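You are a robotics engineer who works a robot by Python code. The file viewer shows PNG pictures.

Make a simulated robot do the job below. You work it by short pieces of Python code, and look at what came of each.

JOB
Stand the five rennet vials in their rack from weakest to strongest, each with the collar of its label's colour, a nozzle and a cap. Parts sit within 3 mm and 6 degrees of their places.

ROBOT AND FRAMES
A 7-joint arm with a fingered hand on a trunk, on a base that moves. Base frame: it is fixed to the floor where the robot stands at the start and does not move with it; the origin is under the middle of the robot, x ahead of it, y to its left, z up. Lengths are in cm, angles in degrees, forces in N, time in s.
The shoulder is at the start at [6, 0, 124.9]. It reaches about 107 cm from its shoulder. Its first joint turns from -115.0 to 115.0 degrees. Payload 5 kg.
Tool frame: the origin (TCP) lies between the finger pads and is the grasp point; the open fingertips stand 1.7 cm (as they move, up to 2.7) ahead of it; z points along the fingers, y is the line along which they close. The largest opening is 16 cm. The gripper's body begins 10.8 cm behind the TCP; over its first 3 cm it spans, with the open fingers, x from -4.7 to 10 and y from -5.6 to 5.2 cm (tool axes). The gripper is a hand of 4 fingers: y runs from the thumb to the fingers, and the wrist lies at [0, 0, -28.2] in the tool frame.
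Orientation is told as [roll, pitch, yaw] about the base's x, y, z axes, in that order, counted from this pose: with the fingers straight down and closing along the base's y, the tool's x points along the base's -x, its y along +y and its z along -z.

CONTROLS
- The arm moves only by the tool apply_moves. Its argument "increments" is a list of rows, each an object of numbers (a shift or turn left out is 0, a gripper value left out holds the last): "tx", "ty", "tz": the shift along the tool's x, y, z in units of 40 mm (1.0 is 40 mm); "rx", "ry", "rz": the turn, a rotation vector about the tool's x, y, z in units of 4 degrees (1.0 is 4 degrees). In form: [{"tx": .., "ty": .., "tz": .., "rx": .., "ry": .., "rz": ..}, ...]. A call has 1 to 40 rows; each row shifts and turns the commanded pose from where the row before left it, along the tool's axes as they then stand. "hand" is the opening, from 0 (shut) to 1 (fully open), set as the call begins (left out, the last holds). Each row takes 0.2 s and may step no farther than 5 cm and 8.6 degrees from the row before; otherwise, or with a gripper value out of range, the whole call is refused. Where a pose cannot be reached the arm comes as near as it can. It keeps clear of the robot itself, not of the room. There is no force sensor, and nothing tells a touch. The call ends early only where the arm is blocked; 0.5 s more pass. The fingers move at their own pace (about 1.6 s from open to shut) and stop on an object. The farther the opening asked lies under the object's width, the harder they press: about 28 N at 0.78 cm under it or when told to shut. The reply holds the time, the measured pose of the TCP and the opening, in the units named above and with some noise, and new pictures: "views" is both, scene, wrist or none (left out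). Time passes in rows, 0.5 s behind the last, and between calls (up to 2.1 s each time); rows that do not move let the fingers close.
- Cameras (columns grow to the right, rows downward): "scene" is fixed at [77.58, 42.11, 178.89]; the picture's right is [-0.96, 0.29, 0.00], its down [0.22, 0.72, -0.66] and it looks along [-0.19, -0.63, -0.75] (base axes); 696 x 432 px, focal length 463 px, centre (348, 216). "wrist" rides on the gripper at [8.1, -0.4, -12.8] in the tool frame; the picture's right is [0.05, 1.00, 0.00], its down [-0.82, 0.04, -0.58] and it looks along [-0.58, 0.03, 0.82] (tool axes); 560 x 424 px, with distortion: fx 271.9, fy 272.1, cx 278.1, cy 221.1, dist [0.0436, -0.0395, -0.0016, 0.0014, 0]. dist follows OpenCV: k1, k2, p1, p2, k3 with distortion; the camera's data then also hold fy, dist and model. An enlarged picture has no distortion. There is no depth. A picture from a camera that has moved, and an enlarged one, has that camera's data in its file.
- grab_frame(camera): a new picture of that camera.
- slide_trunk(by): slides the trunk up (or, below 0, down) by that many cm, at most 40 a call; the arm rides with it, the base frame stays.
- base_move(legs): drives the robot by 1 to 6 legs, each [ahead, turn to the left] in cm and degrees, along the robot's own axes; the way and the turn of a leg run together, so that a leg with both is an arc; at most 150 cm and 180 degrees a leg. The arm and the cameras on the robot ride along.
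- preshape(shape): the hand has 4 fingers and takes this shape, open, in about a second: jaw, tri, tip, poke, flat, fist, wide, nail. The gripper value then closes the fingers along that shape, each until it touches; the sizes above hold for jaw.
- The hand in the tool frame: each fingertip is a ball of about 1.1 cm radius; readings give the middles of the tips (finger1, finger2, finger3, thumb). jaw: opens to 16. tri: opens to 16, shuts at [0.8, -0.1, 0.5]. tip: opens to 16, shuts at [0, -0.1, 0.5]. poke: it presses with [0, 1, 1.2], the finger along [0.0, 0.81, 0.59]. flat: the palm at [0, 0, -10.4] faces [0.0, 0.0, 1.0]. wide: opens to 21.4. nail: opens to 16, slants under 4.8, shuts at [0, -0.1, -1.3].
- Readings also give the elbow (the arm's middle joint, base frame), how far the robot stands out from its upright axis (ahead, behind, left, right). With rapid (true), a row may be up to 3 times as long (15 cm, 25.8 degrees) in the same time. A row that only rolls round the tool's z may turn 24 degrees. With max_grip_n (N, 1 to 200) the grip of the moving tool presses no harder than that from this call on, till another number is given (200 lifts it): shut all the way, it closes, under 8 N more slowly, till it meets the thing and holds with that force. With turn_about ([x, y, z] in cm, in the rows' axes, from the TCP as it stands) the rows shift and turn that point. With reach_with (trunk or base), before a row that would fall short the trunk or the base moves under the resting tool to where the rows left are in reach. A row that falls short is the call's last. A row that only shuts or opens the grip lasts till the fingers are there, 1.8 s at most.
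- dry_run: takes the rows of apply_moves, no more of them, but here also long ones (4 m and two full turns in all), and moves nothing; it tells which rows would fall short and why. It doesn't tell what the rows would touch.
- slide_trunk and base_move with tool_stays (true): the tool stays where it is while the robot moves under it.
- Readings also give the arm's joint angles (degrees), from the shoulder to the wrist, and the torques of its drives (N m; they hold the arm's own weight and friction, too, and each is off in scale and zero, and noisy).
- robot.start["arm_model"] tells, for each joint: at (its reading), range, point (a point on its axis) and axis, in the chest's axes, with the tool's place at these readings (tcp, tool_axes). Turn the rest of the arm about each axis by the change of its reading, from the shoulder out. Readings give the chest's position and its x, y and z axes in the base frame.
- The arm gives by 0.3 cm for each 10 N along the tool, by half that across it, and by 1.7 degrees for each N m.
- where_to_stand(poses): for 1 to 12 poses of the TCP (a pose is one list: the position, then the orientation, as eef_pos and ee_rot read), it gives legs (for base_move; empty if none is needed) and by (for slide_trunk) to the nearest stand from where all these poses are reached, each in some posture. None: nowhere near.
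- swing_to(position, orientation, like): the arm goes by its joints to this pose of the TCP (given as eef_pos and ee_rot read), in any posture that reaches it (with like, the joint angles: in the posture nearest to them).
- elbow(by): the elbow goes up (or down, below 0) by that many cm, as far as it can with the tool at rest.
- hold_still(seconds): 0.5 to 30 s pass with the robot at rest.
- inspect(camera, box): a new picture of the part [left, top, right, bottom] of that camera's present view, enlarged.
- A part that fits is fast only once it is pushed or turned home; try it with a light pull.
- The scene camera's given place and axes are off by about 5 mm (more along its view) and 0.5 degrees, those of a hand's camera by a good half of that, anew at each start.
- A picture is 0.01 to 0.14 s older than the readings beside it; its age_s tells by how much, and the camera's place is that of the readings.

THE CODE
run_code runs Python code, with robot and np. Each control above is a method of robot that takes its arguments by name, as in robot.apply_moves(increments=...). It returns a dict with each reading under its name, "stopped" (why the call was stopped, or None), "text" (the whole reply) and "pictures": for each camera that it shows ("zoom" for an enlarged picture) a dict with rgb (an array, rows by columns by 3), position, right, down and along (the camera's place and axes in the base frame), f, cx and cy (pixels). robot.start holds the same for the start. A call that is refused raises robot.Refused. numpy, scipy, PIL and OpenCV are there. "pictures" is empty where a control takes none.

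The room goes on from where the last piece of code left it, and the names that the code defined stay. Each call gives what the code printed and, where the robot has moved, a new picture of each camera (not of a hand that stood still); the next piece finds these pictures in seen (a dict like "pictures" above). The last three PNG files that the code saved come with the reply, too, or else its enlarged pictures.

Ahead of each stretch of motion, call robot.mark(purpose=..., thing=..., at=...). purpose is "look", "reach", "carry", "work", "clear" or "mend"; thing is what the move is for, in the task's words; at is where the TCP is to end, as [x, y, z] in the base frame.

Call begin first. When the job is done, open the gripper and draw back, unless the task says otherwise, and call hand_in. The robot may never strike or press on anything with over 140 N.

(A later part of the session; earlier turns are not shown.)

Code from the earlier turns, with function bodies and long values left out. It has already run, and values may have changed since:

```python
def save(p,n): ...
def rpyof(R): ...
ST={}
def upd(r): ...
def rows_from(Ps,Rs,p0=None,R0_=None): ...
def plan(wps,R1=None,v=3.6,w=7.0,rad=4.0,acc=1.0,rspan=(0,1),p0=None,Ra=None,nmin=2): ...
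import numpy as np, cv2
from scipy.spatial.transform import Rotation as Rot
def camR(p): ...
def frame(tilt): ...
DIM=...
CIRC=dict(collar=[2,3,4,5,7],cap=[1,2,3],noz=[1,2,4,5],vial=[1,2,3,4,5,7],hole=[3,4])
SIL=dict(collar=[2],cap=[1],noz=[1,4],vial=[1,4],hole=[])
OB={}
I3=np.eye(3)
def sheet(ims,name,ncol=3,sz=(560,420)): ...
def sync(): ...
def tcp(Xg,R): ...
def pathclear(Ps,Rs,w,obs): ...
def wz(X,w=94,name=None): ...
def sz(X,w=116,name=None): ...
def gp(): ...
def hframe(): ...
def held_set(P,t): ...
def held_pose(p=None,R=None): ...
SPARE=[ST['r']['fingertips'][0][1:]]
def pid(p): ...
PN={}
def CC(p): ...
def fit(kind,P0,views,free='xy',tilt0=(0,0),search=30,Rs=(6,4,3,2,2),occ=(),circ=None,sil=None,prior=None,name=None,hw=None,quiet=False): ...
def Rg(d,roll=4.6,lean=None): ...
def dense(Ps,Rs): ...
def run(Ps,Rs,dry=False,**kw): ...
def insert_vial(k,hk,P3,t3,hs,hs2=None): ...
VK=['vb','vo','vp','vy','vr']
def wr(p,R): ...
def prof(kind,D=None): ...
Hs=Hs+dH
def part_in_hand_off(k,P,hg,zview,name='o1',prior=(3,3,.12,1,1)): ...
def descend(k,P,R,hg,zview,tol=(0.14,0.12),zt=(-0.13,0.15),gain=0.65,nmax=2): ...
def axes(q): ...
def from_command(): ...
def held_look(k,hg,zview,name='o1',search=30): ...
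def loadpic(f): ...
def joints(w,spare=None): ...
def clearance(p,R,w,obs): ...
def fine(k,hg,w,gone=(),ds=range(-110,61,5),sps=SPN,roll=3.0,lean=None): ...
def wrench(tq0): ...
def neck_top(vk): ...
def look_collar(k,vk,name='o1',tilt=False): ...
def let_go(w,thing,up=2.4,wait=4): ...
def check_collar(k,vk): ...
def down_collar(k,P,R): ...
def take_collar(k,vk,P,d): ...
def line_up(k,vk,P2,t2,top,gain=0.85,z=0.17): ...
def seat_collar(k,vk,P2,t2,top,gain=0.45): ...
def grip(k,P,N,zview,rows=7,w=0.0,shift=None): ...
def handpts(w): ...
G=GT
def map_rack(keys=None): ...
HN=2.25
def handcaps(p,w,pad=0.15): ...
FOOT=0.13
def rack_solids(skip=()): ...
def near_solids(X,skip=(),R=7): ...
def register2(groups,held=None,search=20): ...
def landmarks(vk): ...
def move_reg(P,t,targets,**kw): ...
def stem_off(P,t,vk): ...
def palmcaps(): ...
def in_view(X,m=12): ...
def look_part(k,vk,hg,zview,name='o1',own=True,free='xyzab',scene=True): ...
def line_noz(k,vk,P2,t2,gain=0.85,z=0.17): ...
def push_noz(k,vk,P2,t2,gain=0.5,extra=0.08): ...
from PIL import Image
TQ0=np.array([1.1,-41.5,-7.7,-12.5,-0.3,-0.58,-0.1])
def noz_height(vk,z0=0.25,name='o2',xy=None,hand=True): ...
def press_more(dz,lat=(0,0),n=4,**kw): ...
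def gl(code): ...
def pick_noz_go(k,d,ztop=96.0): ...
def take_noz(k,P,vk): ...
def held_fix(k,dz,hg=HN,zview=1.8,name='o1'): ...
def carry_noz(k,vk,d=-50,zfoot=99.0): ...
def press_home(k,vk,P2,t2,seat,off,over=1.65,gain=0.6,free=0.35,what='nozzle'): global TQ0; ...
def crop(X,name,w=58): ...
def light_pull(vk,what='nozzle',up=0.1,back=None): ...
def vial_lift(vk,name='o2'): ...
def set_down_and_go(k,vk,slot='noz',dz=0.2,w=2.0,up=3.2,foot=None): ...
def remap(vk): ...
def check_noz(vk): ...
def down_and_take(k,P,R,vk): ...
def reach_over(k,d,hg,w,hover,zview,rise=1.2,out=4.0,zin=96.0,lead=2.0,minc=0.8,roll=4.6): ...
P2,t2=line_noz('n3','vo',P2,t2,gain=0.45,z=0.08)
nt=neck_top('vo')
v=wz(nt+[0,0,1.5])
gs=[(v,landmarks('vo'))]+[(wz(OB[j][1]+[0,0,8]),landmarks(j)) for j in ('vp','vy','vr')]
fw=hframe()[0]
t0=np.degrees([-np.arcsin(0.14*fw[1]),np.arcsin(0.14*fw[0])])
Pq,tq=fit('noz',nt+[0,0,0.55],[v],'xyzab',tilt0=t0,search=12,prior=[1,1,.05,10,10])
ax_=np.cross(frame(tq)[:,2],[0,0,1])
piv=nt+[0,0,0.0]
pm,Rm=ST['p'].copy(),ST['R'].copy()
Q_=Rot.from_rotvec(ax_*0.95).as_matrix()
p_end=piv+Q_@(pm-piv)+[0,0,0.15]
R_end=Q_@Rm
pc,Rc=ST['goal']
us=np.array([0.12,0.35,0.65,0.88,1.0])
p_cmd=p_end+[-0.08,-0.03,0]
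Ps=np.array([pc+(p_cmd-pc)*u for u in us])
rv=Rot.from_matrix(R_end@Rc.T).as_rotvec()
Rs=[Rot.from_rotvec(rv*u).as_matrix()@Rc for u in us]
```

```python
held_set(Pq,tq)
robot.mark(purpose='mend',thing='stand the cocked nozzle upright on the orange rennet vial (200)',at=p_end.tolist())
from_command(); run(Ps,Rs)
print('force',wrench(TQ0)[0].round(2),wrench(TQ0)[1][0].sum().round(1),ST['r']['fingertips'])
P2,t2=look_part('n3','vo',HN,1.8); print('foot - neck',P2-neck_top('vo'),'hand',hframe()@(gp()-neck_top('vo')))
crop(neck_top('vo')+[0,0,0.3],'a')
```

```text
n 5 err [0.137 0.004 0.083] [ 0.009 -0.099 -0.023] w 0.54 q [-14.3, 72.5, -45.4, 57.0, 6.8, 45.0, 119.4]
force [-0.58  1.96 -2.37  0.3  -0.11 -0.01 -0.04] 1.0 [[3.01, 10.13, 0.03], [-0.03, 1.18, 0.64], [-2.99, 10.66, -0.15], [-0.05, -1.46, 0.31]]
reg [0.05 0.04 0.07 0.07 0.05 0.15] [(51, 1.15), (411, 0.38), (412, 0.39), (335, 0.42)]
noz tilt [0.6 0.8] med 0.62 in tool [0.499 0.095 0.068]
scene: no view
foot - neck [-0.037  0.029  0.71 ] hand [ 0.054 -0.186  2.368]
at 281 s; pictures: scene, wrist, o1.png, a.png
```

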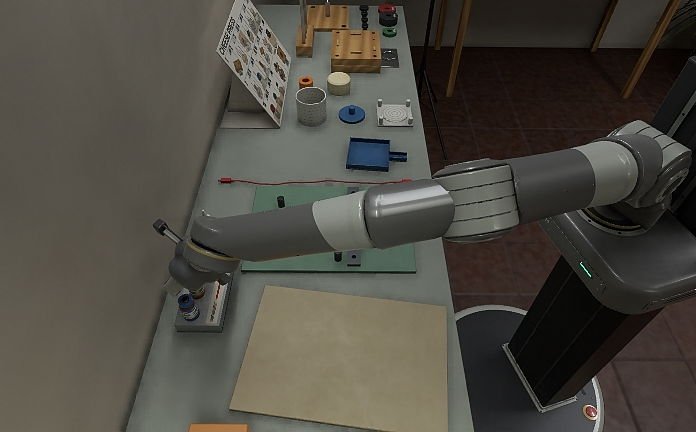

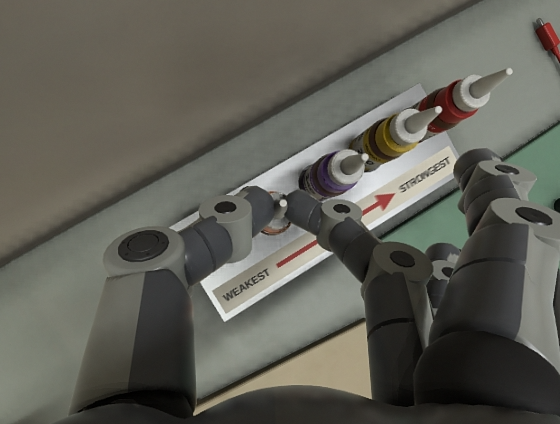

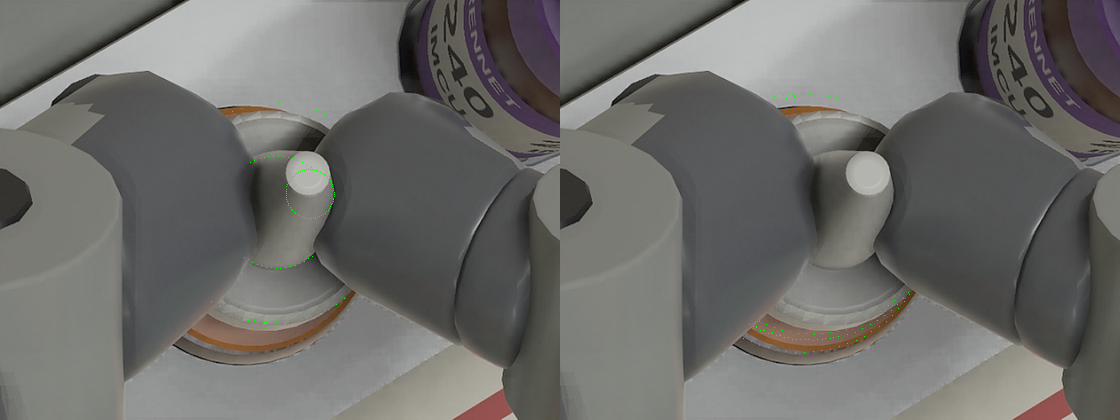

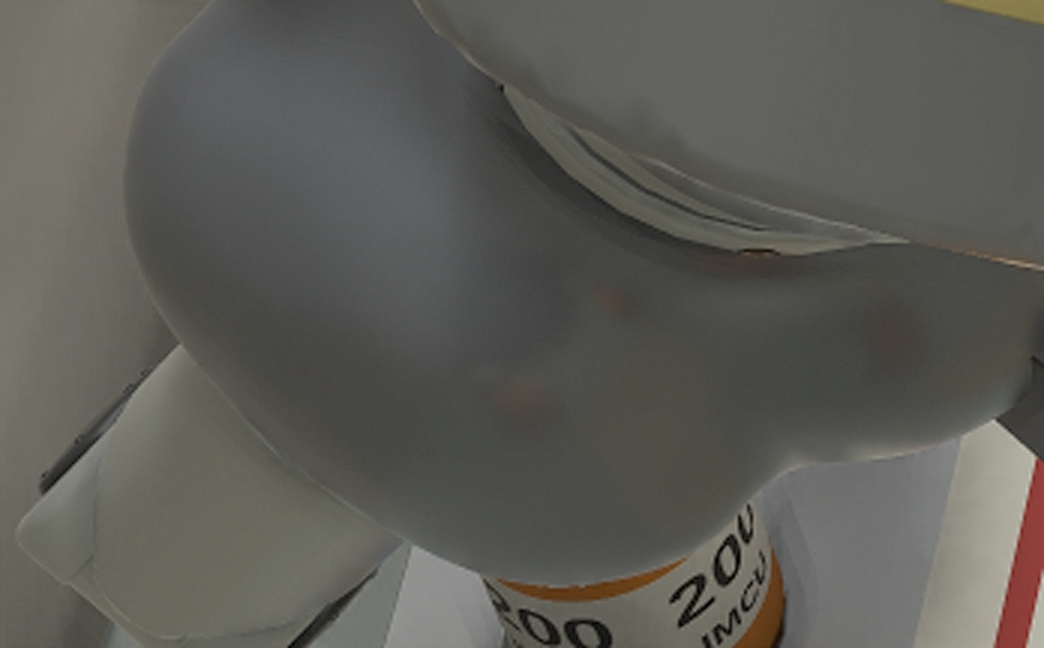

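```python
nt=neck_top('vo'); v=wz(nt+[0,0,1.0])
gs=[(wz(OB[j][1]+[0,0,8]),landmarks(j)) for j in ('vp','vy','vr')]
ims=register2(gs,None) if False else register2(gs,(prof('noz'),nt+[0,0,0.7],frame(t0)))
print('same picture pose id',pid(v)==pid(gs[0][0]))
for tt in (3,6,9):
    t1=np.degrees([-np.arcsin(np.radians(tt)*fw[1]),np.arcsin(np.radians(tt)*fw[0])])
    Pq,tq=fit('noz',nt+[0,0,0.6]-0.12*fw,[v],'xyzab',tilt0=t1,search=10,prior=[1,1,.1,10,10],name='o1'); print('   foot',hframe()@(Pq-nt),'axis',np.degrees(hframe()@frame(tq)[:,2])[:2],ST['fit']['inl'])
    if tt==6: im6=ST['ims'][0]; Pq6,tq6=Pq,tq
occ=[(prof('noz'),Pq6,frame(tq6))]
Pc,_=fit('collar',OB['co'][1]-0.12*fw,[v],'xy',search=12,occ=occ); imc=ST['ims'][0]; print('collar moved',hframe()@(Pc-OB['co'][1]))
sheet([im6,imc],'o1',2)
s_=sz(OB['vo'][1]+[0,0,4]); 
occ=[(prof(OB[j][0]),OB[j][1],I3) for j in ('vb','cb')]
crop(OB['vo'][1]+[0,0,4],'a')
Image.fromarray(v['rgb']).resize((1120,848),Image.LANCZOS).save('b.png')
```

```text
reg [0.05 0.04 0.07 0.08 0.05 0.15] [(414, 0.38), (416, 0.39), (329, 0.43)]
same picture pose id True
noz P [ 91.752 -21.466  95.731] tilt [3.  0.9] d [0.032 0.048 0.01 ] sd [0.03 0.03 0.08 0.58 0.61] med [0.95] n [96]
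   foot [-0.137 -0.054  0.61 ] axis [2.906 1.186] [0.53125]
noz P [ 91.727 -21.475  95.711] tilt [5.3 3.7] d [ 0.007  0.039 -0.01 ] sd [0.02 0.02 0.09 0.38 0.35] med [0.47] n [137]
   foot [-0.146 -0.028  0.59 ] axis [6.47  0.516] [0.6788321167883211]
noz P [ 91.713 -21.471  95.714] tilt [6.6 5.2] d [-0.007  0.043 -0.008] sd [0.02 0.02 0.09 0.46 0.41] med [0.83] n [116]
   foot [-0.158 -0.02   0.592] axis [8.434 0.182] [0.6293103448275862]
collar P [ 91.752 -21.448  93.617] tilt [0. 0.] d [-0.012  0.009  0.   ] sd [0.01 0.01] med [0.24] n [50]
collar moved [-0.134  0.005  0.   ]
at 281 s; pictures: o1.png, a.png, b.png
```

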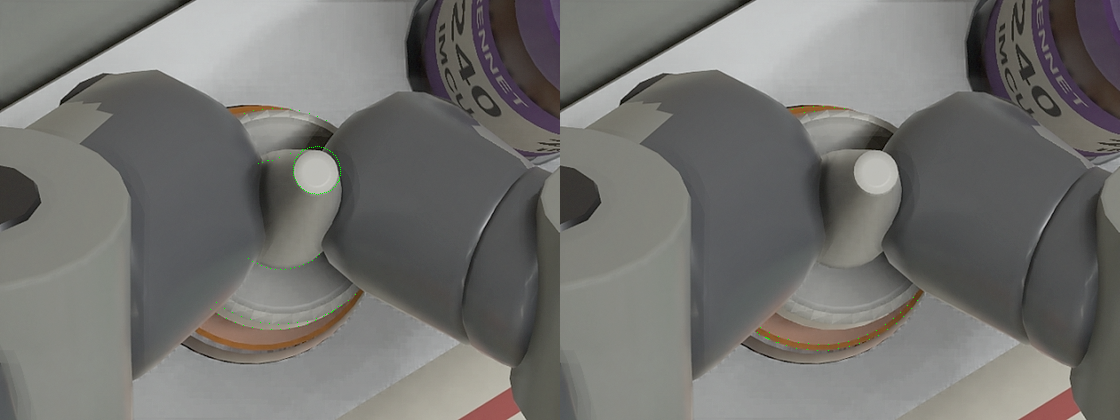

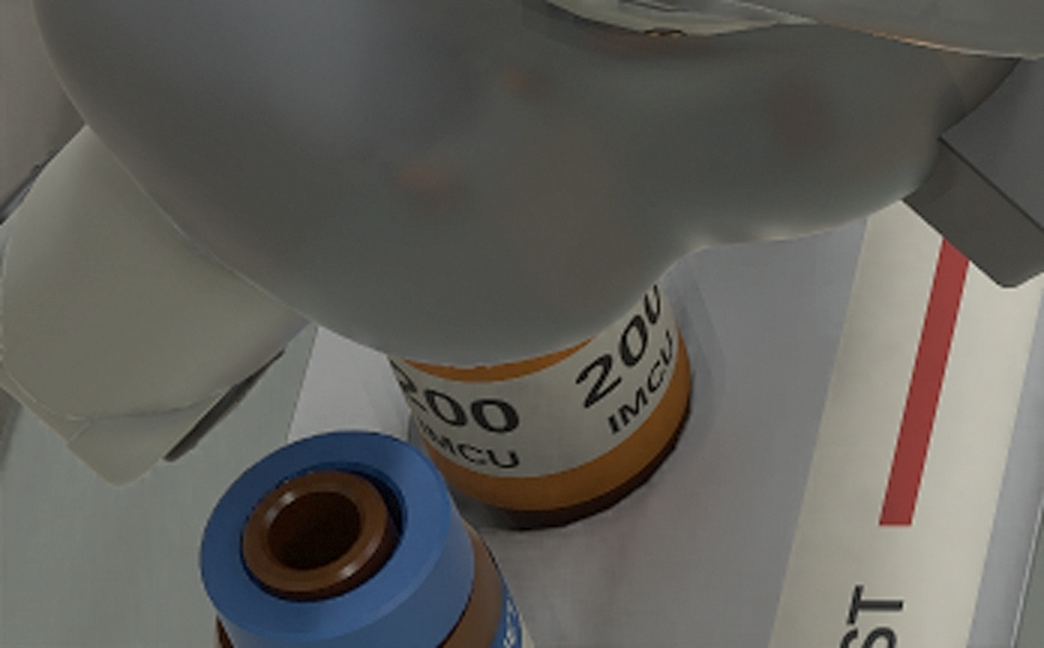

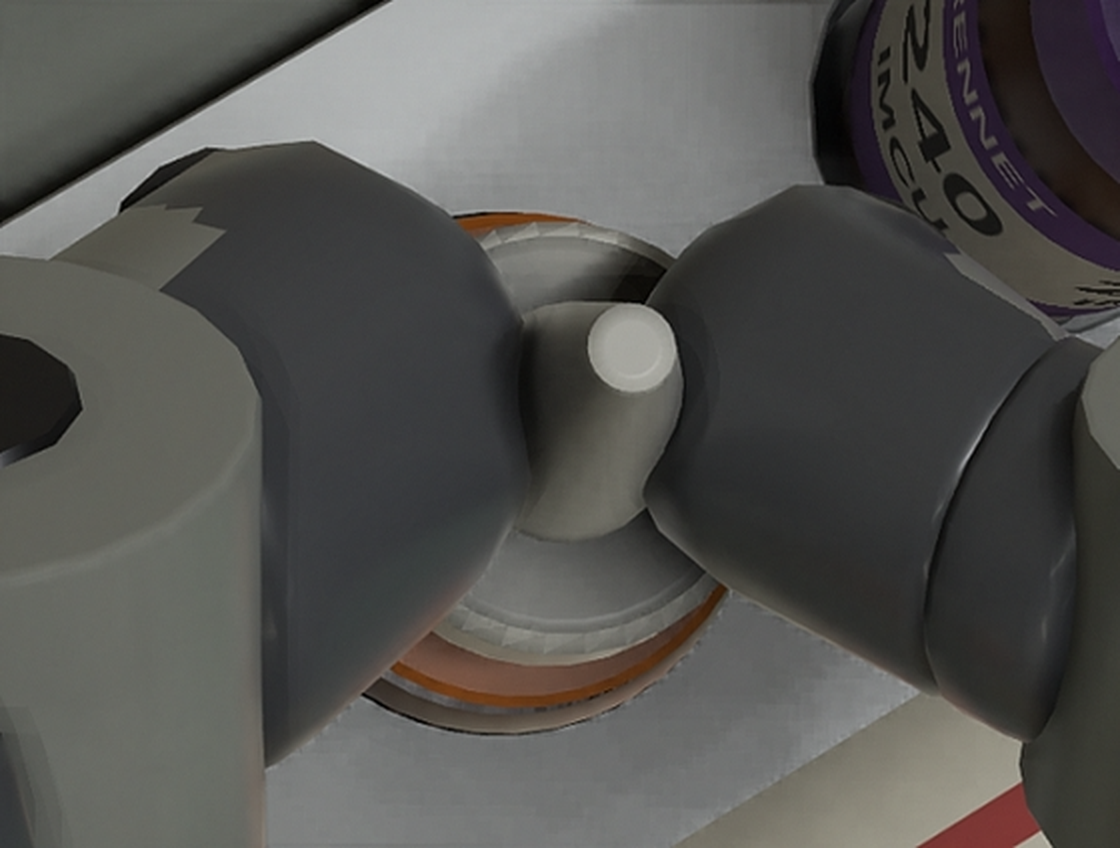

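```python
t1=np.degrees([-np.arcsin(np.radians(5.3)*fw[1]),np.arcsin(np.radians(5.3)*fw[0])])
Pq,tq=fit('noz',nt+[0,0,0.62]-0.14*fw,[v],'xyzab',tilt0=t1,search=0,Rs=(4,3,2,2),prior=[1,1,.1,10,10],name='o1'); print('   foot',hframe()@(Pq-nt),'axis',np.degrees(hframe()@frame(tq)[:,2])[:2],ST['fit']['inl'])
n_=PN[pid(v)]; shf=lambda X: camR(v).T@(n_[:3]+np.cross(np.radians(n_[3:]),camR(v)@(X-v['position'])))
ST['shift']=shf(Pq); held_set(Pq-ST['shift'],tq); print('shift',ST['shift'],'hP',ST['hP'])
ax_=np.cross(frame(tq)[:,2],[0,0,1]); R_end=Rot.from_rotvec(ax_).as_matrix()@ST['R']; print(rpyof(R_end))
for z in (1.2,0.13,-0.15):
    p_=nt+[0,0,z]-R_end@ST['hP']
    for sp in ((10.1,0.05),(10.7,-0.15),(12.3,-1.35)):
        SPARE[0]=sp
        print(z,sp,[ (j,clearance(p_,R_end,w_,{j:OB[j]})[0]) for j in ('co','vo','cb','vb','cp','n2','n1','n5') for w_ in ((0.6,) if sp[0]<12 else (2.0,))])
SPARE[0]=(10.1,0.05)
```

```text
noz P [ 91.734 -21.473  95.729] tilt [5.  3.2] d [ 0.026  0.026 -0.012] sd [0.02 0.02 0.09 0.43 0.39] med [0.67] n [121]
   foot [-0.143 -0.035  0.608] axis [5.882 0.708] [0.628099173553719]
shift [-0.065 -0.038 -0.064] hP [-0.97  -0.161  1.888]
[  7.957  41.137 134.149]
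1.2 (10.1, 0.05) [('co', 1.38), ('vo', 1.61), ('cb', 2.62), ('vb', 2.61), ('cp', 2.89), ('n2', 2.62), ('n1', 3.78), ('n5', 4.82)]
1.2 (10.7, -0.15) [('co', 1.38), ('vo', 1.61), ('cb', 2.62), ('vb', 2.61), ('cp', 2.89), ('n2', 2.62), ('n1', 4.15), ('n5', 4.82)]
1.2 (12.3, -1.35) [('co', 1.67), ('vo', 1.93), ('cb', 2.45), ('vb', 2.38), ('cp', 2.55), ('n2', 2.13), ('n1', 4.52), ('n5', 4.52)]
0.13 (10.1, 0.05) [('co', 0.54), ('vo', 0.75), ('cb', 1.58), ('vb', 1.67), ('cp', 2.34), ('n2', 2.26), ('n1', 3.22), ('n5', 4.82)]
0.13 (10.7, -0.15) [('co', 0.54), ('vo', 0.75), ('cb', 1.58), ('vb', 1.67), ('cp', 2.34), ('n2', 2.26), ('n1', 3.56), ('n5', 4.82)]
0.13 (12.3, -1.35) [('co', 0.86), ('vo', 1.08), ('cb', 1.38), ('vb', 1.41), ('cp', 1.86), ('n2', 1.68), ('n1', 4.52), ('n5', 4.52)]
-0.15 (10.1, 0.05) [('co', 0.46), ('vo', 0.48), ('cb', 1.32), ('vb', 1.42), ('cp', 2.24), ('n2', 2.24), ('n1', 3.11), ('n5', 4.82)]
-0.15 (10.7, -0.15) [('co', 0.46), ('vo', 0.48), ('cb', 1.32), ('vb', 1.42), ('cp', 2.24), ('n2', 2.24), ('n1', 3.45), ('n5', 4.82)]
-0.15 (12.3, -1.35) [('co', 0.62), ('vo', 0.88), ('cb', 1.11), ('vb', 1.15), ('cp', 1.72), ('n2', 1.64), ('n1', 4.52), ('n5', 4.52)]
at 281 s; pictures: o1.png
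```

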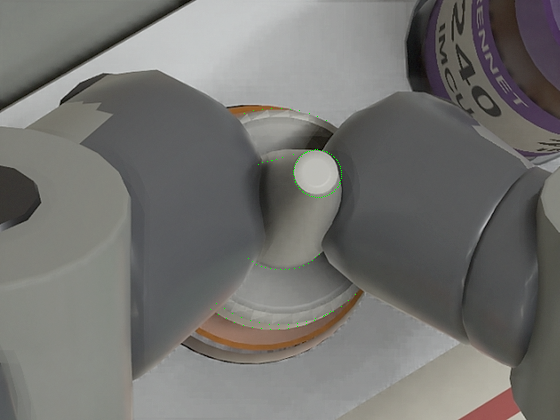

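```python
robot.mark(purpose='mend',thing='lift the cocked nozzle clear of the orange rennet vial (200) and stand it plumb',at=(ST['p']+[0,0,0.6]).tolist())
move_reg(Pq,tq,[Pq+[0,0,0.3]+0.03*fw,nt+[0,0,1.25]-0.05*fw],v=0.25,acc=0.15,plumb=0.95,rspan=(0.25,1.0),rad=0.1)
print('torque change',wrench(TQ0)[0].round(2),ST['r']['fingertips'])
def look_both(k,vk,name='o1',zview=0.8,tilts=(0,)):
    """register on the neighbours only, then fit the vial, its collar and the held part in the same wrist picture"""
    kind=OB[k][0]; Pp,tp_=held_pose(); v=wz(Pp+[0,0,zview]); c='c'+vk[1]
    gs=[(wz(OB[j][1]+[0,0,8]),landmarks(j)) for j in VK if j!=vk and in_view(OB[j][1]+[0,0,8])]
    register2(gs,(prof(kind),Pp,frame(tp_))); n=PN[pid(v)]; sh=lambda X: camR(v).T@(n[:3]+np.cross(np.radians(n[3:]),camR(v)@(X-v['position'])))
    res=[]; f_=hframe()[0]
    for tt in tilts:
        t1=tp_+np.array([-tt*f_[1],tt*f_[0]])
        P,t=fit(kind,Pp+sh(Pp),[v],'xyzab',tilt0=t1,search=8,quiet=True,prior=[1,1,.08,8,8]); res.append((-ST['fit']['inl'][0]*ST['fit']['n'][0],P,t,ST['ims'][0],ST['fit']['med'][0]))
    _,P2,t2,i0,m=min(res,key=lambda r:r[0]); held_set(P2-sh(P2),t2); ST['shift']=sh(P2); ST['v']=v
    print(kind,'axis lean (fw,closing)',np.degrees(hframe()@frame(t2)[:,2])[:2].round(1),'med',round(m,2),[round(-r[0]) for r in res])
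    occ=[(prof(kind),P2,frame(t2))]
    Pc,_=fit('collar',OB[c][1],[v],'xy',search=12,occ=occ,quiet=True); i1=ST['ims'][0]; print('collar moved',(Pc-OB[c][1])[:2],ST['fit']['n'],np.round(ST['fit']['med'],2))
    Pv,_=fit('vial',OB[vk][1]+(Pc-OB[c][1]),[v],'xy',search=3,occ=occ+[(prof('collar'),Pc,I3)],quiet=True); i2=ST['ims'][0]; print('vial moved',(Pv-OB[vk][1])[:2],ST['fit']['n'],np.round(ST['fit']['med'],2))
    sheet([i0,i1,i2],name,3); return P2,t2,Pv,Pc
P2,t2,Pv_,Pc_=look_both('n3','vo',tilts=(-3,0,3))
print('stem end - old mouth',stem_off(P2,t2,'vo'))
Image.fromarray(ST['v']['rgb']).resize((1120,848),Image.LANCZOS).save('b.png')
```

```text
n 4 err [-0.16   0.103 -0.003] [-0.224 -0.256 -0.05 ] w 0.53 q [-19.4, 73.2, -49.7, 62.5, 7.1, 38.0, 125.7]
torque change [ 0.61  2.45 -3.37  1.56  0.03 -0.1   0.08] [[3.01, 11.06, -0.38], [-0.03, 1.18, 0.64], [-2.94, 10.99, -0.4], [0.01, -1.53, 0.39]]
reg [0.03 0.03 0.07 0.13 0.03 0.04] [(371, 0.34), (415, 0.37), (363, 0.43)]
noz axis lean (fw,closing) [4.4 0.1] med 0.53 [69, 59, 88]
collar moved [-0.241  0.051] [48] [1.03]
vial moved [-0.23  -0.064] [43] [0.67]
stem end - old mouth [-0.23   0.242  0.406]
at 282 s; pictures: scene, wrist, o1.png, b.png
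```

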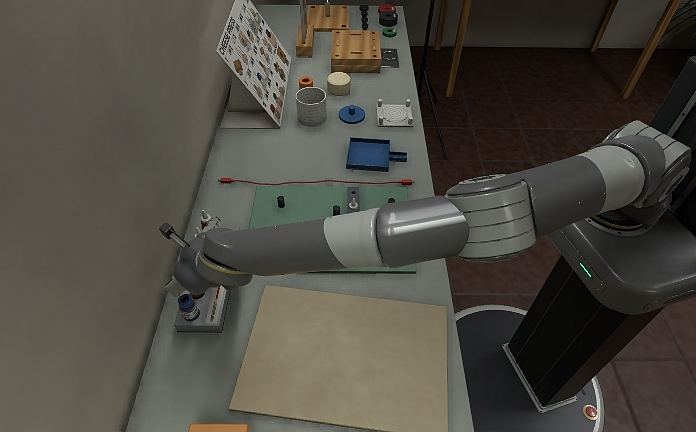

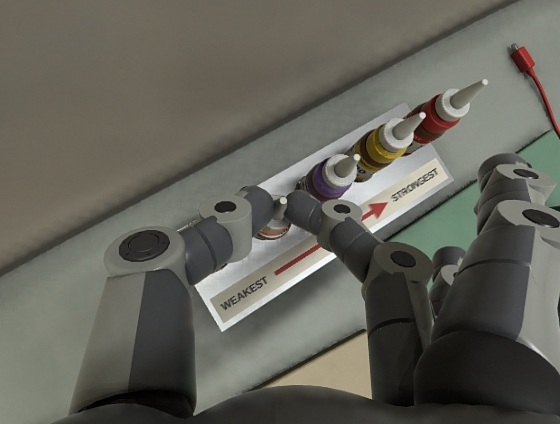

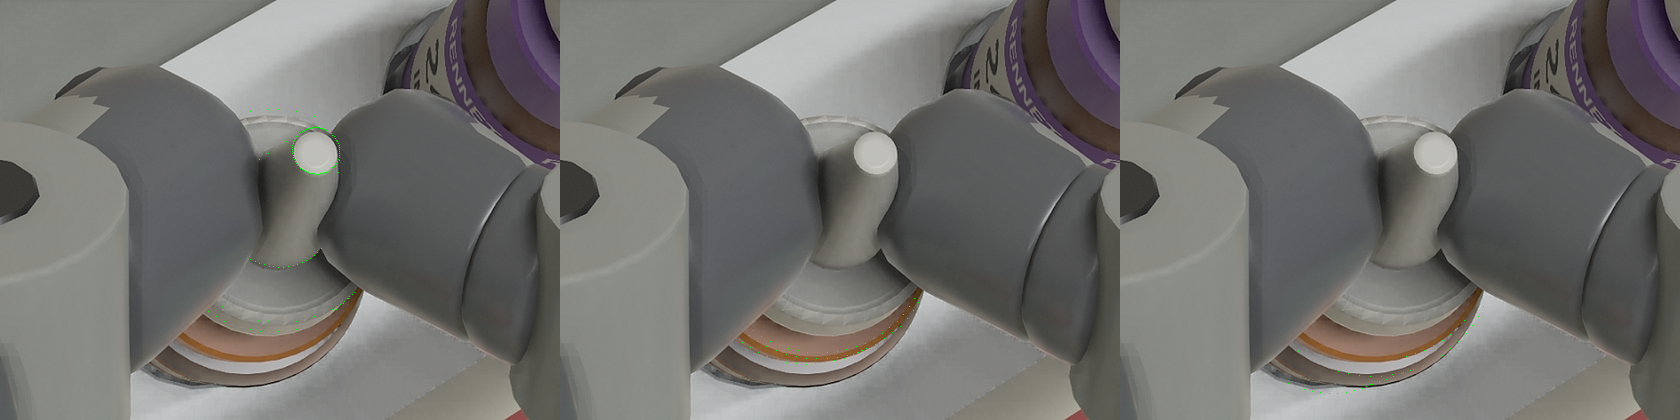

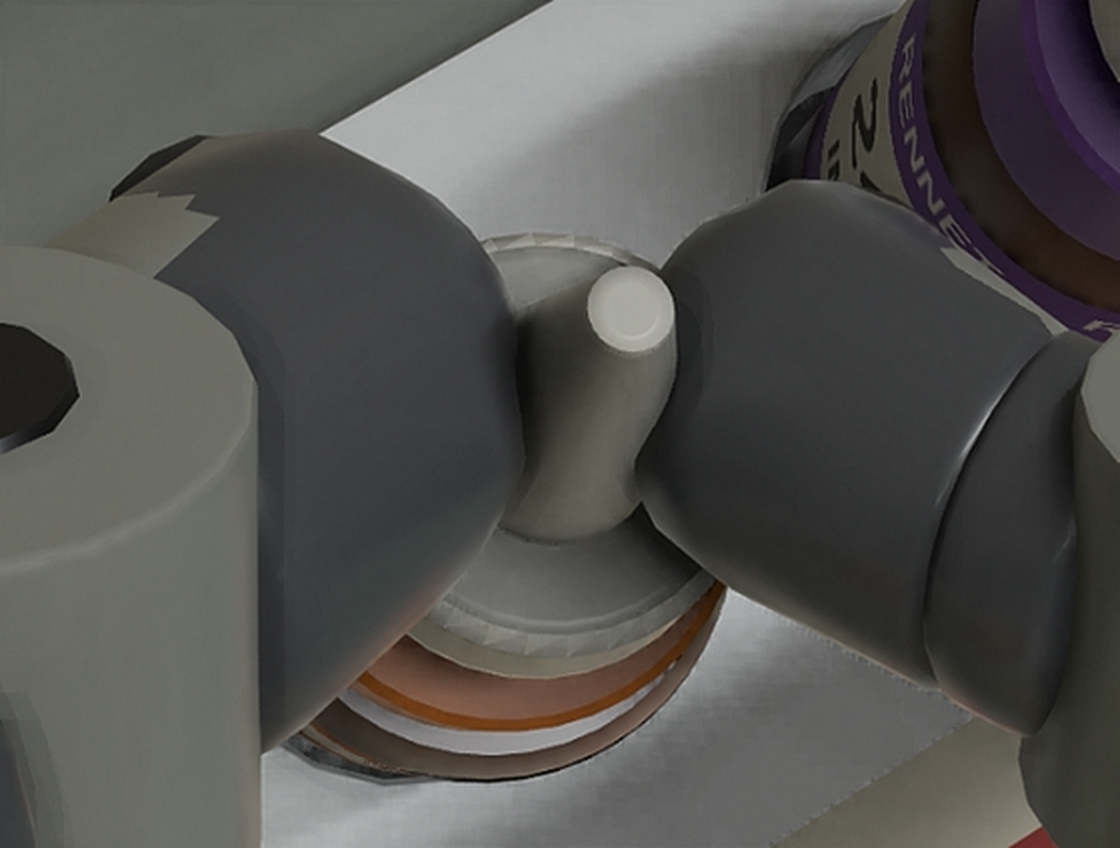

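```python
v=ST['v']; occ=[(prof('noz'),P2,frame(t2))]
print(prof('vial').round(2), CIRC, SIL)
for dz in (0,0.3,0.6):
    for lean_ in (0,-2):
        tv=np.array([-lean_*fw[1],lean_*fw[0]]); F_=frame(tv); top=nt+[0,0,dz]+np.r_[(P2-nt)[:2]*(lean_!=0),0]; Pv0=top-F_[:,2]*DIM['vH']
        Pc0=Pv0+F_[:,2]*DIM['vT']
        Pc,tc=fit('collar',Pc0,[v],'xyz',tilt0=tv,search=10,occ=occ,quiet=True,prior=[1,1,.05,1,1]); m1=ST['fit']['med'][0]
        Pv,tv2=fit('vial',Pv0,[v],'xyz',tilt0=tv,search=10,occ=occ+[(prof('collar'),Pc,F_)],quiet=True,prior=[1,1,.05,1,1])
        print(dz,lean_,'collar',(hframe()@(Pc-OB['co'][1])).round(2),round(m1,2),'vial foot',(hframe()@(Pv-OB['vo'][1])).round(2),'neck',(hframe()@(Pv+F_[:,2]*DIM['vH']-nt)).round(2),np.round(ST['fit']['med'],2),ST['fit']['n'])
print('nozzle foot',hframe()@(P2-nt))
crop(OB['vo'][1]+[0,0,4],'a')
b=wz(nt+[0,0,-1.5]-0.8*fw,w=60); Image.fromarray(b['rgb']).resize((1120,848),Image.LANCZOS).save('b.png')
```

```text
[[0.   0.  ]
 [1.42 0.  ]
 [1.62 0.2 ]
 [1.62 6.34]
 [1.45 6.95]
 [0.8  6.95]
 [0.8  8.37]
 [0.72 8.45]
 [0.59 8.45]
 [0.51 8.41]
 [0.51 7.1 ]
 [0.   7.1 ]] {'collar': [2, 3, 4, 5, 6, 7], 'cap': [1, 2, 3], 'noz': [1, 2, 4, 5], 'vial': [2, 3, 4, 5, 6, 8, 10], 'hole': [3, 4]} {'collar': [2], 'cap': [1], 'noz': [1, 4], 'vial': [2, 5], 'hole': []}
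0 0 collar [-0.1   0.22  0.  ] 0.56 vial foot [-0.05  0.12 -0.  ] neck [-0.05  0.12 -0.  ] [0.73] [45]
0 -2 collar [-0.19  0.1   0.  ] 0.52 vial foot [-0.03  0.09  0.01] neck [-0.32  0.09  0.  ] [0.55] [54]
0.3 0 collar [-0.11  0.18  0.3 ] 0.41 vial foot [0.06 0.13 0.3 ] neck [0.06 0.13 0.3 ] [0.56] [33]
0.3 -2 collar [-0.21  0.06  0.3 ] 0.4 vial foot [-0.04  0.04  0.31] neck [-0.34  0.05  0.3 ] [0.4] [53]
0.6 0 collar [0.01 0.07 0.6 ] 0.67 vial foot [-0.09  0.07  0.6 ] neck [-0.09  0.07  0.6 ] [0.57] [52]
0.6 -2 collar [-0.22  0.02  0.6 ] 0.38 vial foot [-0.06 -0.    0.61] neck [-0.35  0.01  0.6 ] [0.34] [54]
nozzle foot [-0.267  0.029  1.253]
at 282 s; pictures: a.png, b.png
```

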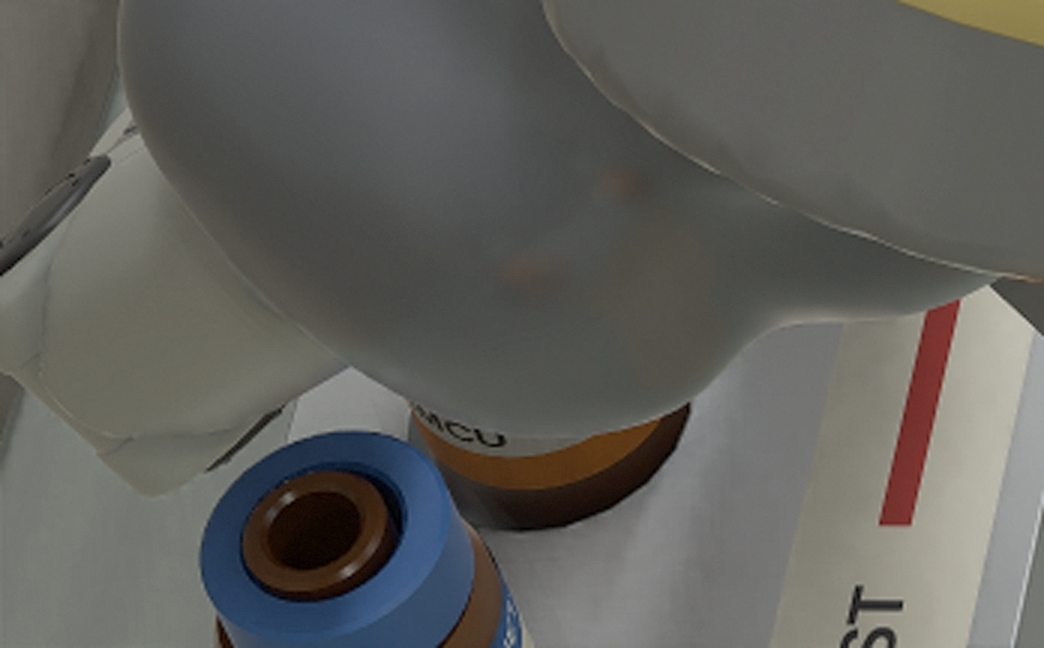

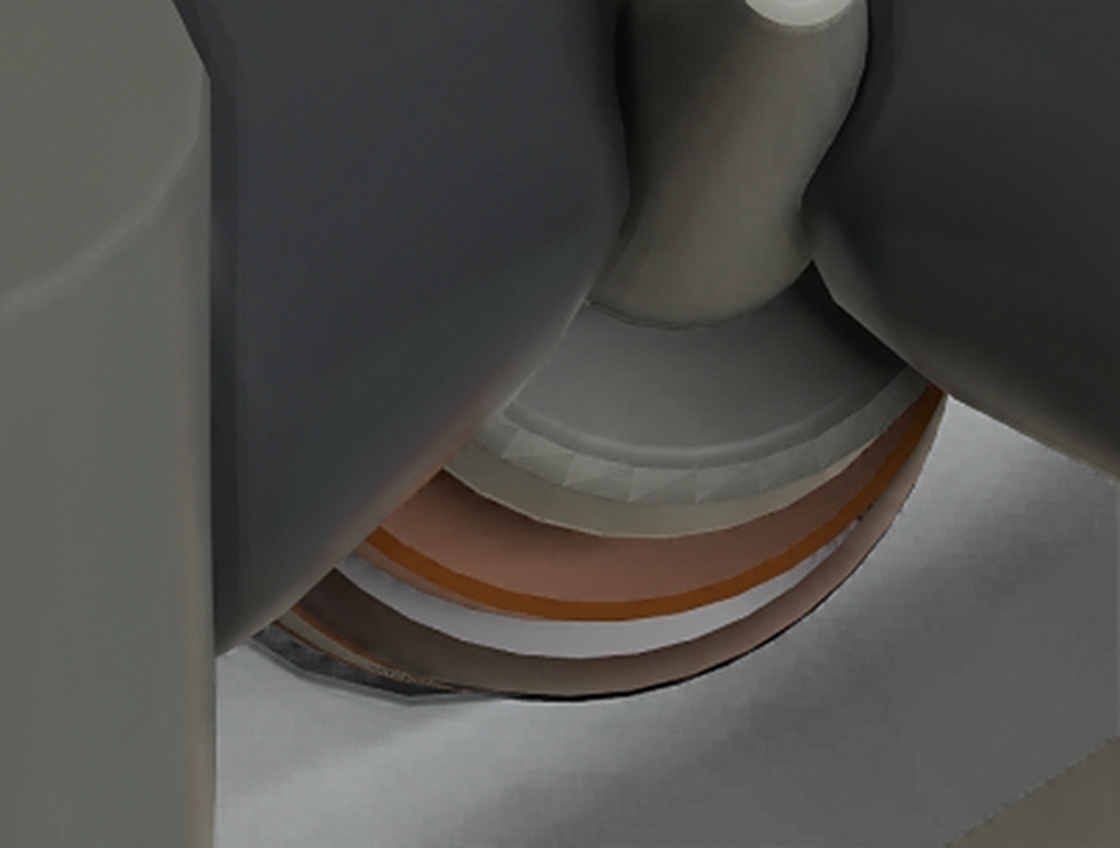

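```python
robot.mark(purpose='mend',thing='set the orange rennet vial (200) down and let go of the cocked nozzle',at=(ST['p']-[0,0,0.6]).tolist())
s_h=ST['shift']; held_set(P2-s_h,t2)
cl=hframe()[1]
R1=Rot.from_rotvec(np.cross([0,0,1],fw)*np.radians(2.5)).as_matrix()@ST['R']
Fs,Rs=plan([nt+[0,0,0.62]-s_h],R1,v=0.3,acc=0.2,p0=P2-s_h)
run(np.array([f_-Q@ST['hP'] for f_,Q in zip(Fs,Rs)]),Rs)
print('torque change',wrench(TQ0)[0].round(2))
R27=Rg(-50); g0=gp(); gt=nt+[0,0,2.95]-0.5*fw-s_h
Gs,Rs=plan([gt],R27,v=0.5,w=4,acc=0.25,p0=g0)
Ps=np.array([g_-Q@G for g_,Q in zip(Gs,Rs)])
SPARE[0]=(12.3,-1.35); OB['n3'][1]=nt+[0,0,0.6]+0.15*fw
print(pathclear(*dense(Ps,Rs),2.0,OB),len(Ps))
run(np.r_[[ST['p']]*3,Ps],[ST['R']]*3+Rs,hand=2.0/16)
held_set(nt+[0,0,0.6],np.array([-6.4*fw[1],6.4*fw[0]]))
P2,t2,Pv_,Pc_=look_both('n3','vo',tilts=(-3,0,3))
print('foot - old neck',hframe()@(P2-nt))
Image.fromarray(ST['v']['rgb']).resize((1120,848),Image.LANCZOS).save('b.png'); crop(nt,'a')
```

```text
n 4 err [-0.05  -0.011  0.038] [ 0.142  0.32  -0.019] w 0.55 q [-16.7, 73.4, -47.8, 59.1, 6.8, 41.7, 122.8]
torque change [ 0.02  2.18 -1.72  0.96  0.08 -0.1  -0.06]
(0.26, 'n3', 0) 5
n 8 err [ 0.077 -0.105  0.074] [-0.367  0.017  0.028] w 1.88 q [-8.5, 72.0, -41.2, 49.3, 5.7, 57.2, 110.8]
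reg [0.05 0.   0.21 0.04 0.06 0.  ] [(392, 0.55), (414, 0.49), (323, 0.38)]
noz axis lean (fw,closing) [8.4 1. ] med 0.43 [73, 84, 167]
collar moved [ 0.068 -0.141] [95] [0.32]
vial moved [ 0.025 -0.148] [70] [0.53]
foot - old neck [0.163 0.031 0.427]
at 286 s; pictures: scene, wrist, o1.png, b.png, a.png
```

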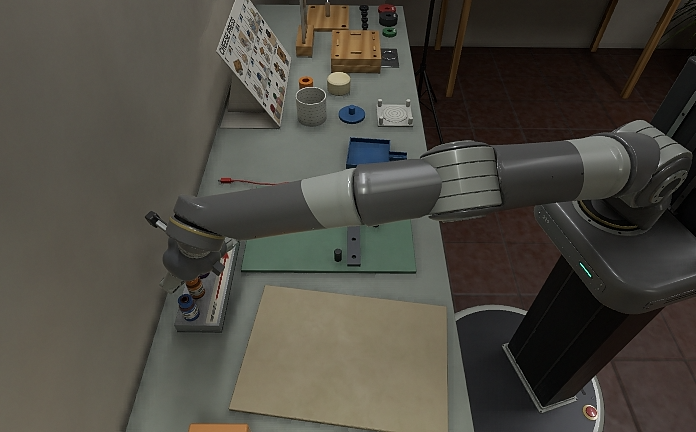

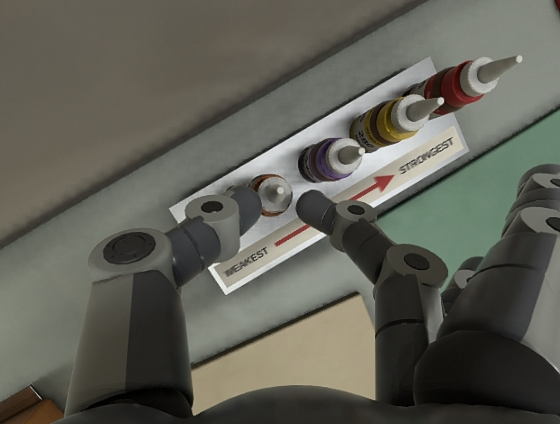

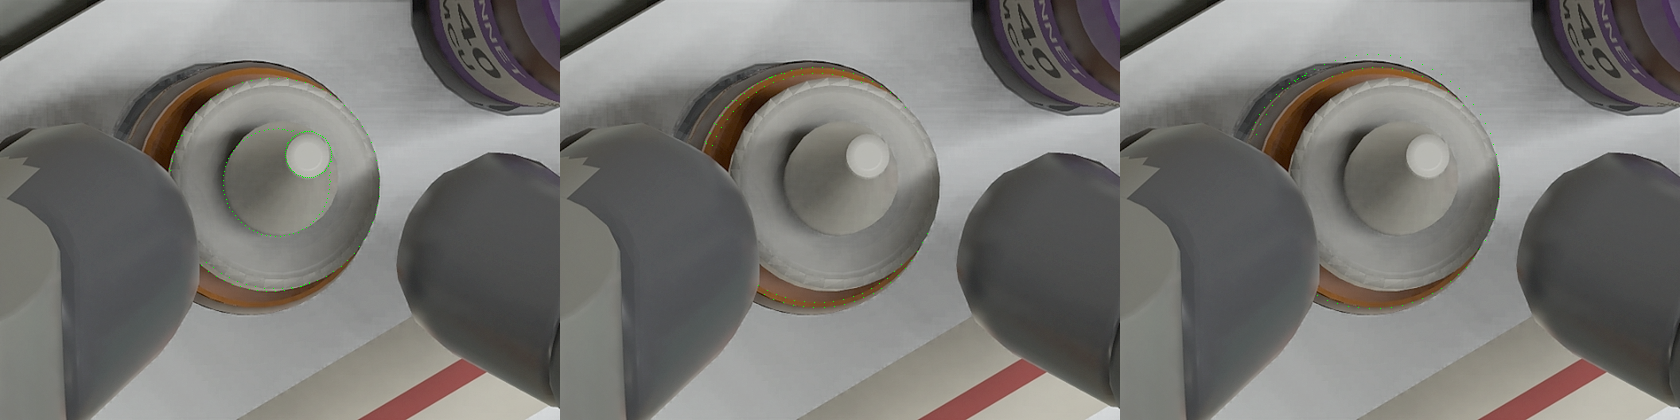

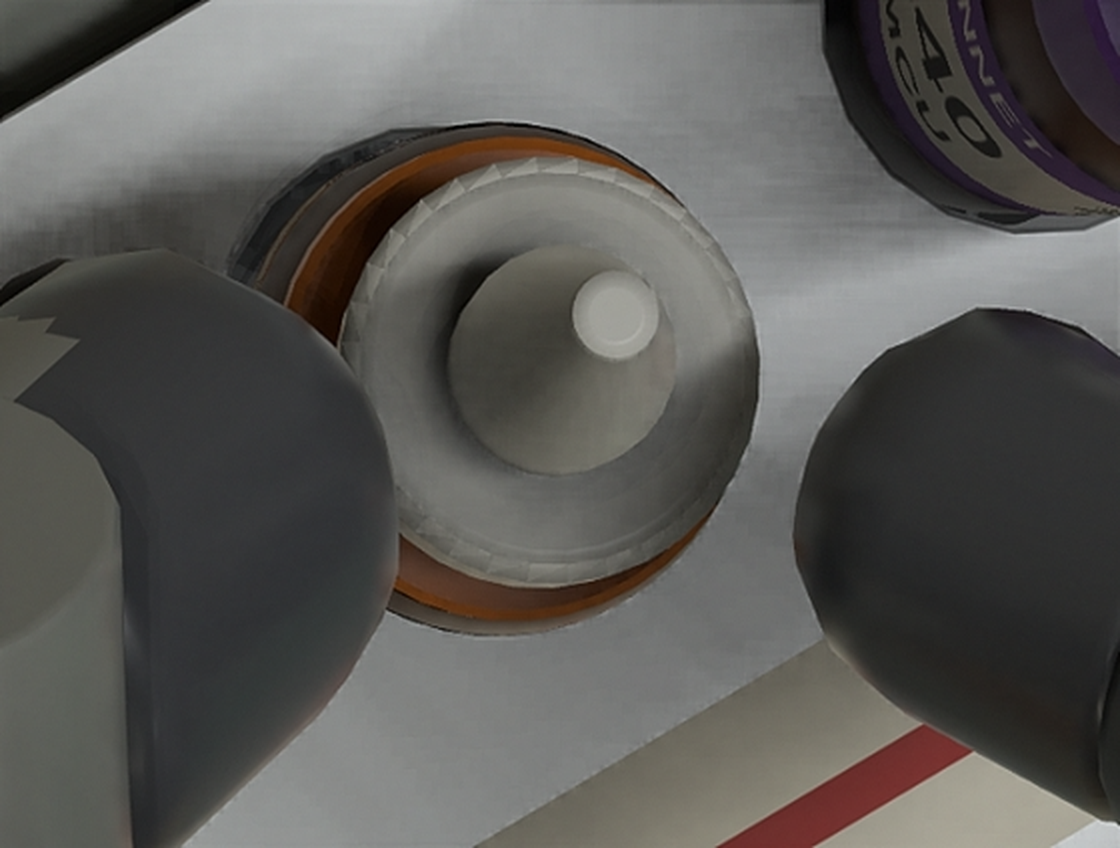

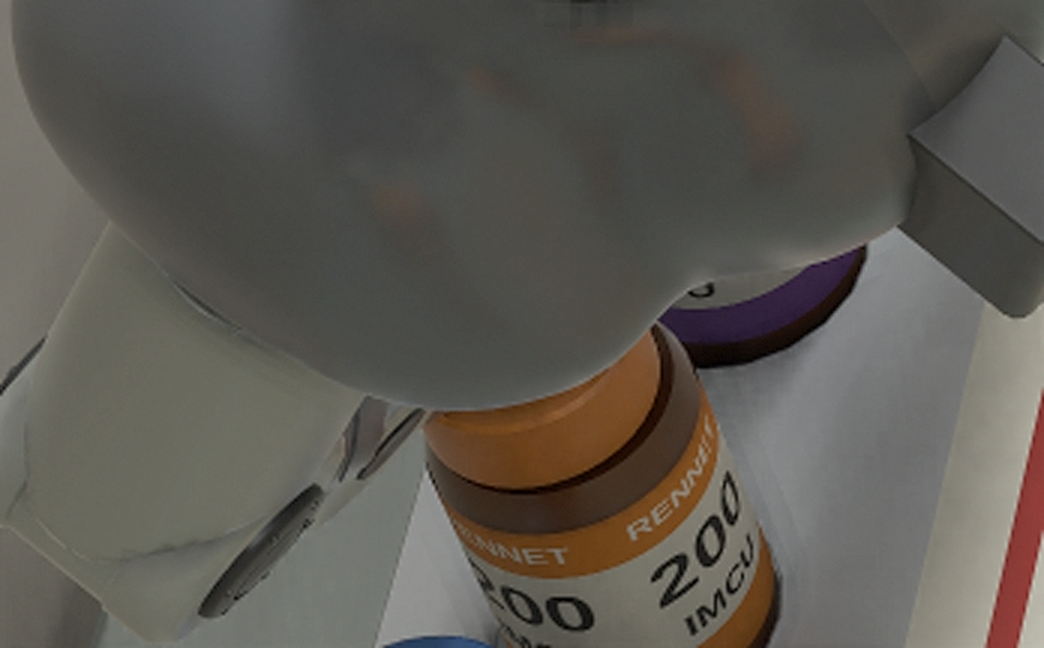

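```python
OB['vo'][1]=OB['vo'][1]+np.r_[0.035,-0.145,0]; OB['co'][1]=Pc_.copy(); nt=neck_top('vo'); print('off hole',(OB['vo'][1]-Hs[1])[:2])
s_h=ST['shift'].copy(); print('hand now',hframe()@(gp()+s_h-nt),'shift',s_h)
gt=nt-0.8*fw+[0,0,2.95]-s_h
robot.mark(purpose='mend',thing='press the high side of the cocked nozzle on the orange rennet vial (200)',at=tcp(nt-0.8*fw+[0,0,1.9],ST['R']).tolist())
inc=rows_from([tcp(gt,ST['R'])],[ST['R']])+[{}]*4
r=upd(robot.apply_moves(increments=inc,hand=0,max_grip_n=15)); sync(); SPARE[0]=r['fingertips'][0][1:]; print(r['width'],r['fingertips'],r['joint torques'])
def look_stuck(P,t,vk='vo',k='n3',tilts=(0,)):
    held_set(P-ST['shift'],t); P2,t2,Pv,Pc=look_both(k,vk,tilts=tilts)
    print('foot - neck',hframe()@(P2-neck_top(vk)),'hand - neck',hframe()@(gp()+ST['shift']-neck_top(vk)))
    Image.fromarray(ST['v']['rgb']).resize((1120,848),Image.LANCZOS).save('b.png'); return P2,t2,Pv,Pc
P2,t2,Pv_,Pc_=look_stuck(P2,t2)
```

```text
off hole [-0.055 -0.2  ]
hand now [-0.536 -0.016  2.888] shift [-0.077 -0.048 -0.196]
0.01 [[3.0, 12.01, -1.12], [-0.04, 0.54, 0.6], [-3.05, 11.99, -1.09], [-0.06, -1.12, 0.5]] [0.92, -41.19, -9.96, -10.43, -0.38, -0.52, -0.14]
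reg [-0.01  0.07  0.12  0.05  0.1   0.09] [(16, 0.36), (405, 0.43), (414, 0.4), (329, 0.45)]
noz axis lean (fw,closing) [ 8.7 -0.7] med 0.66 [52]
collar moved [ 0.076 -0.096] [74] [0.47]
vial moved [ 0.095 -0.1  ] [46] [0.61]
foot - neck [-0.111  0.077  0.513] hand - neck [-0.754 -0.003  2.964]
at 288 s; pictures: scene, wrist, o1.png, b.png
```

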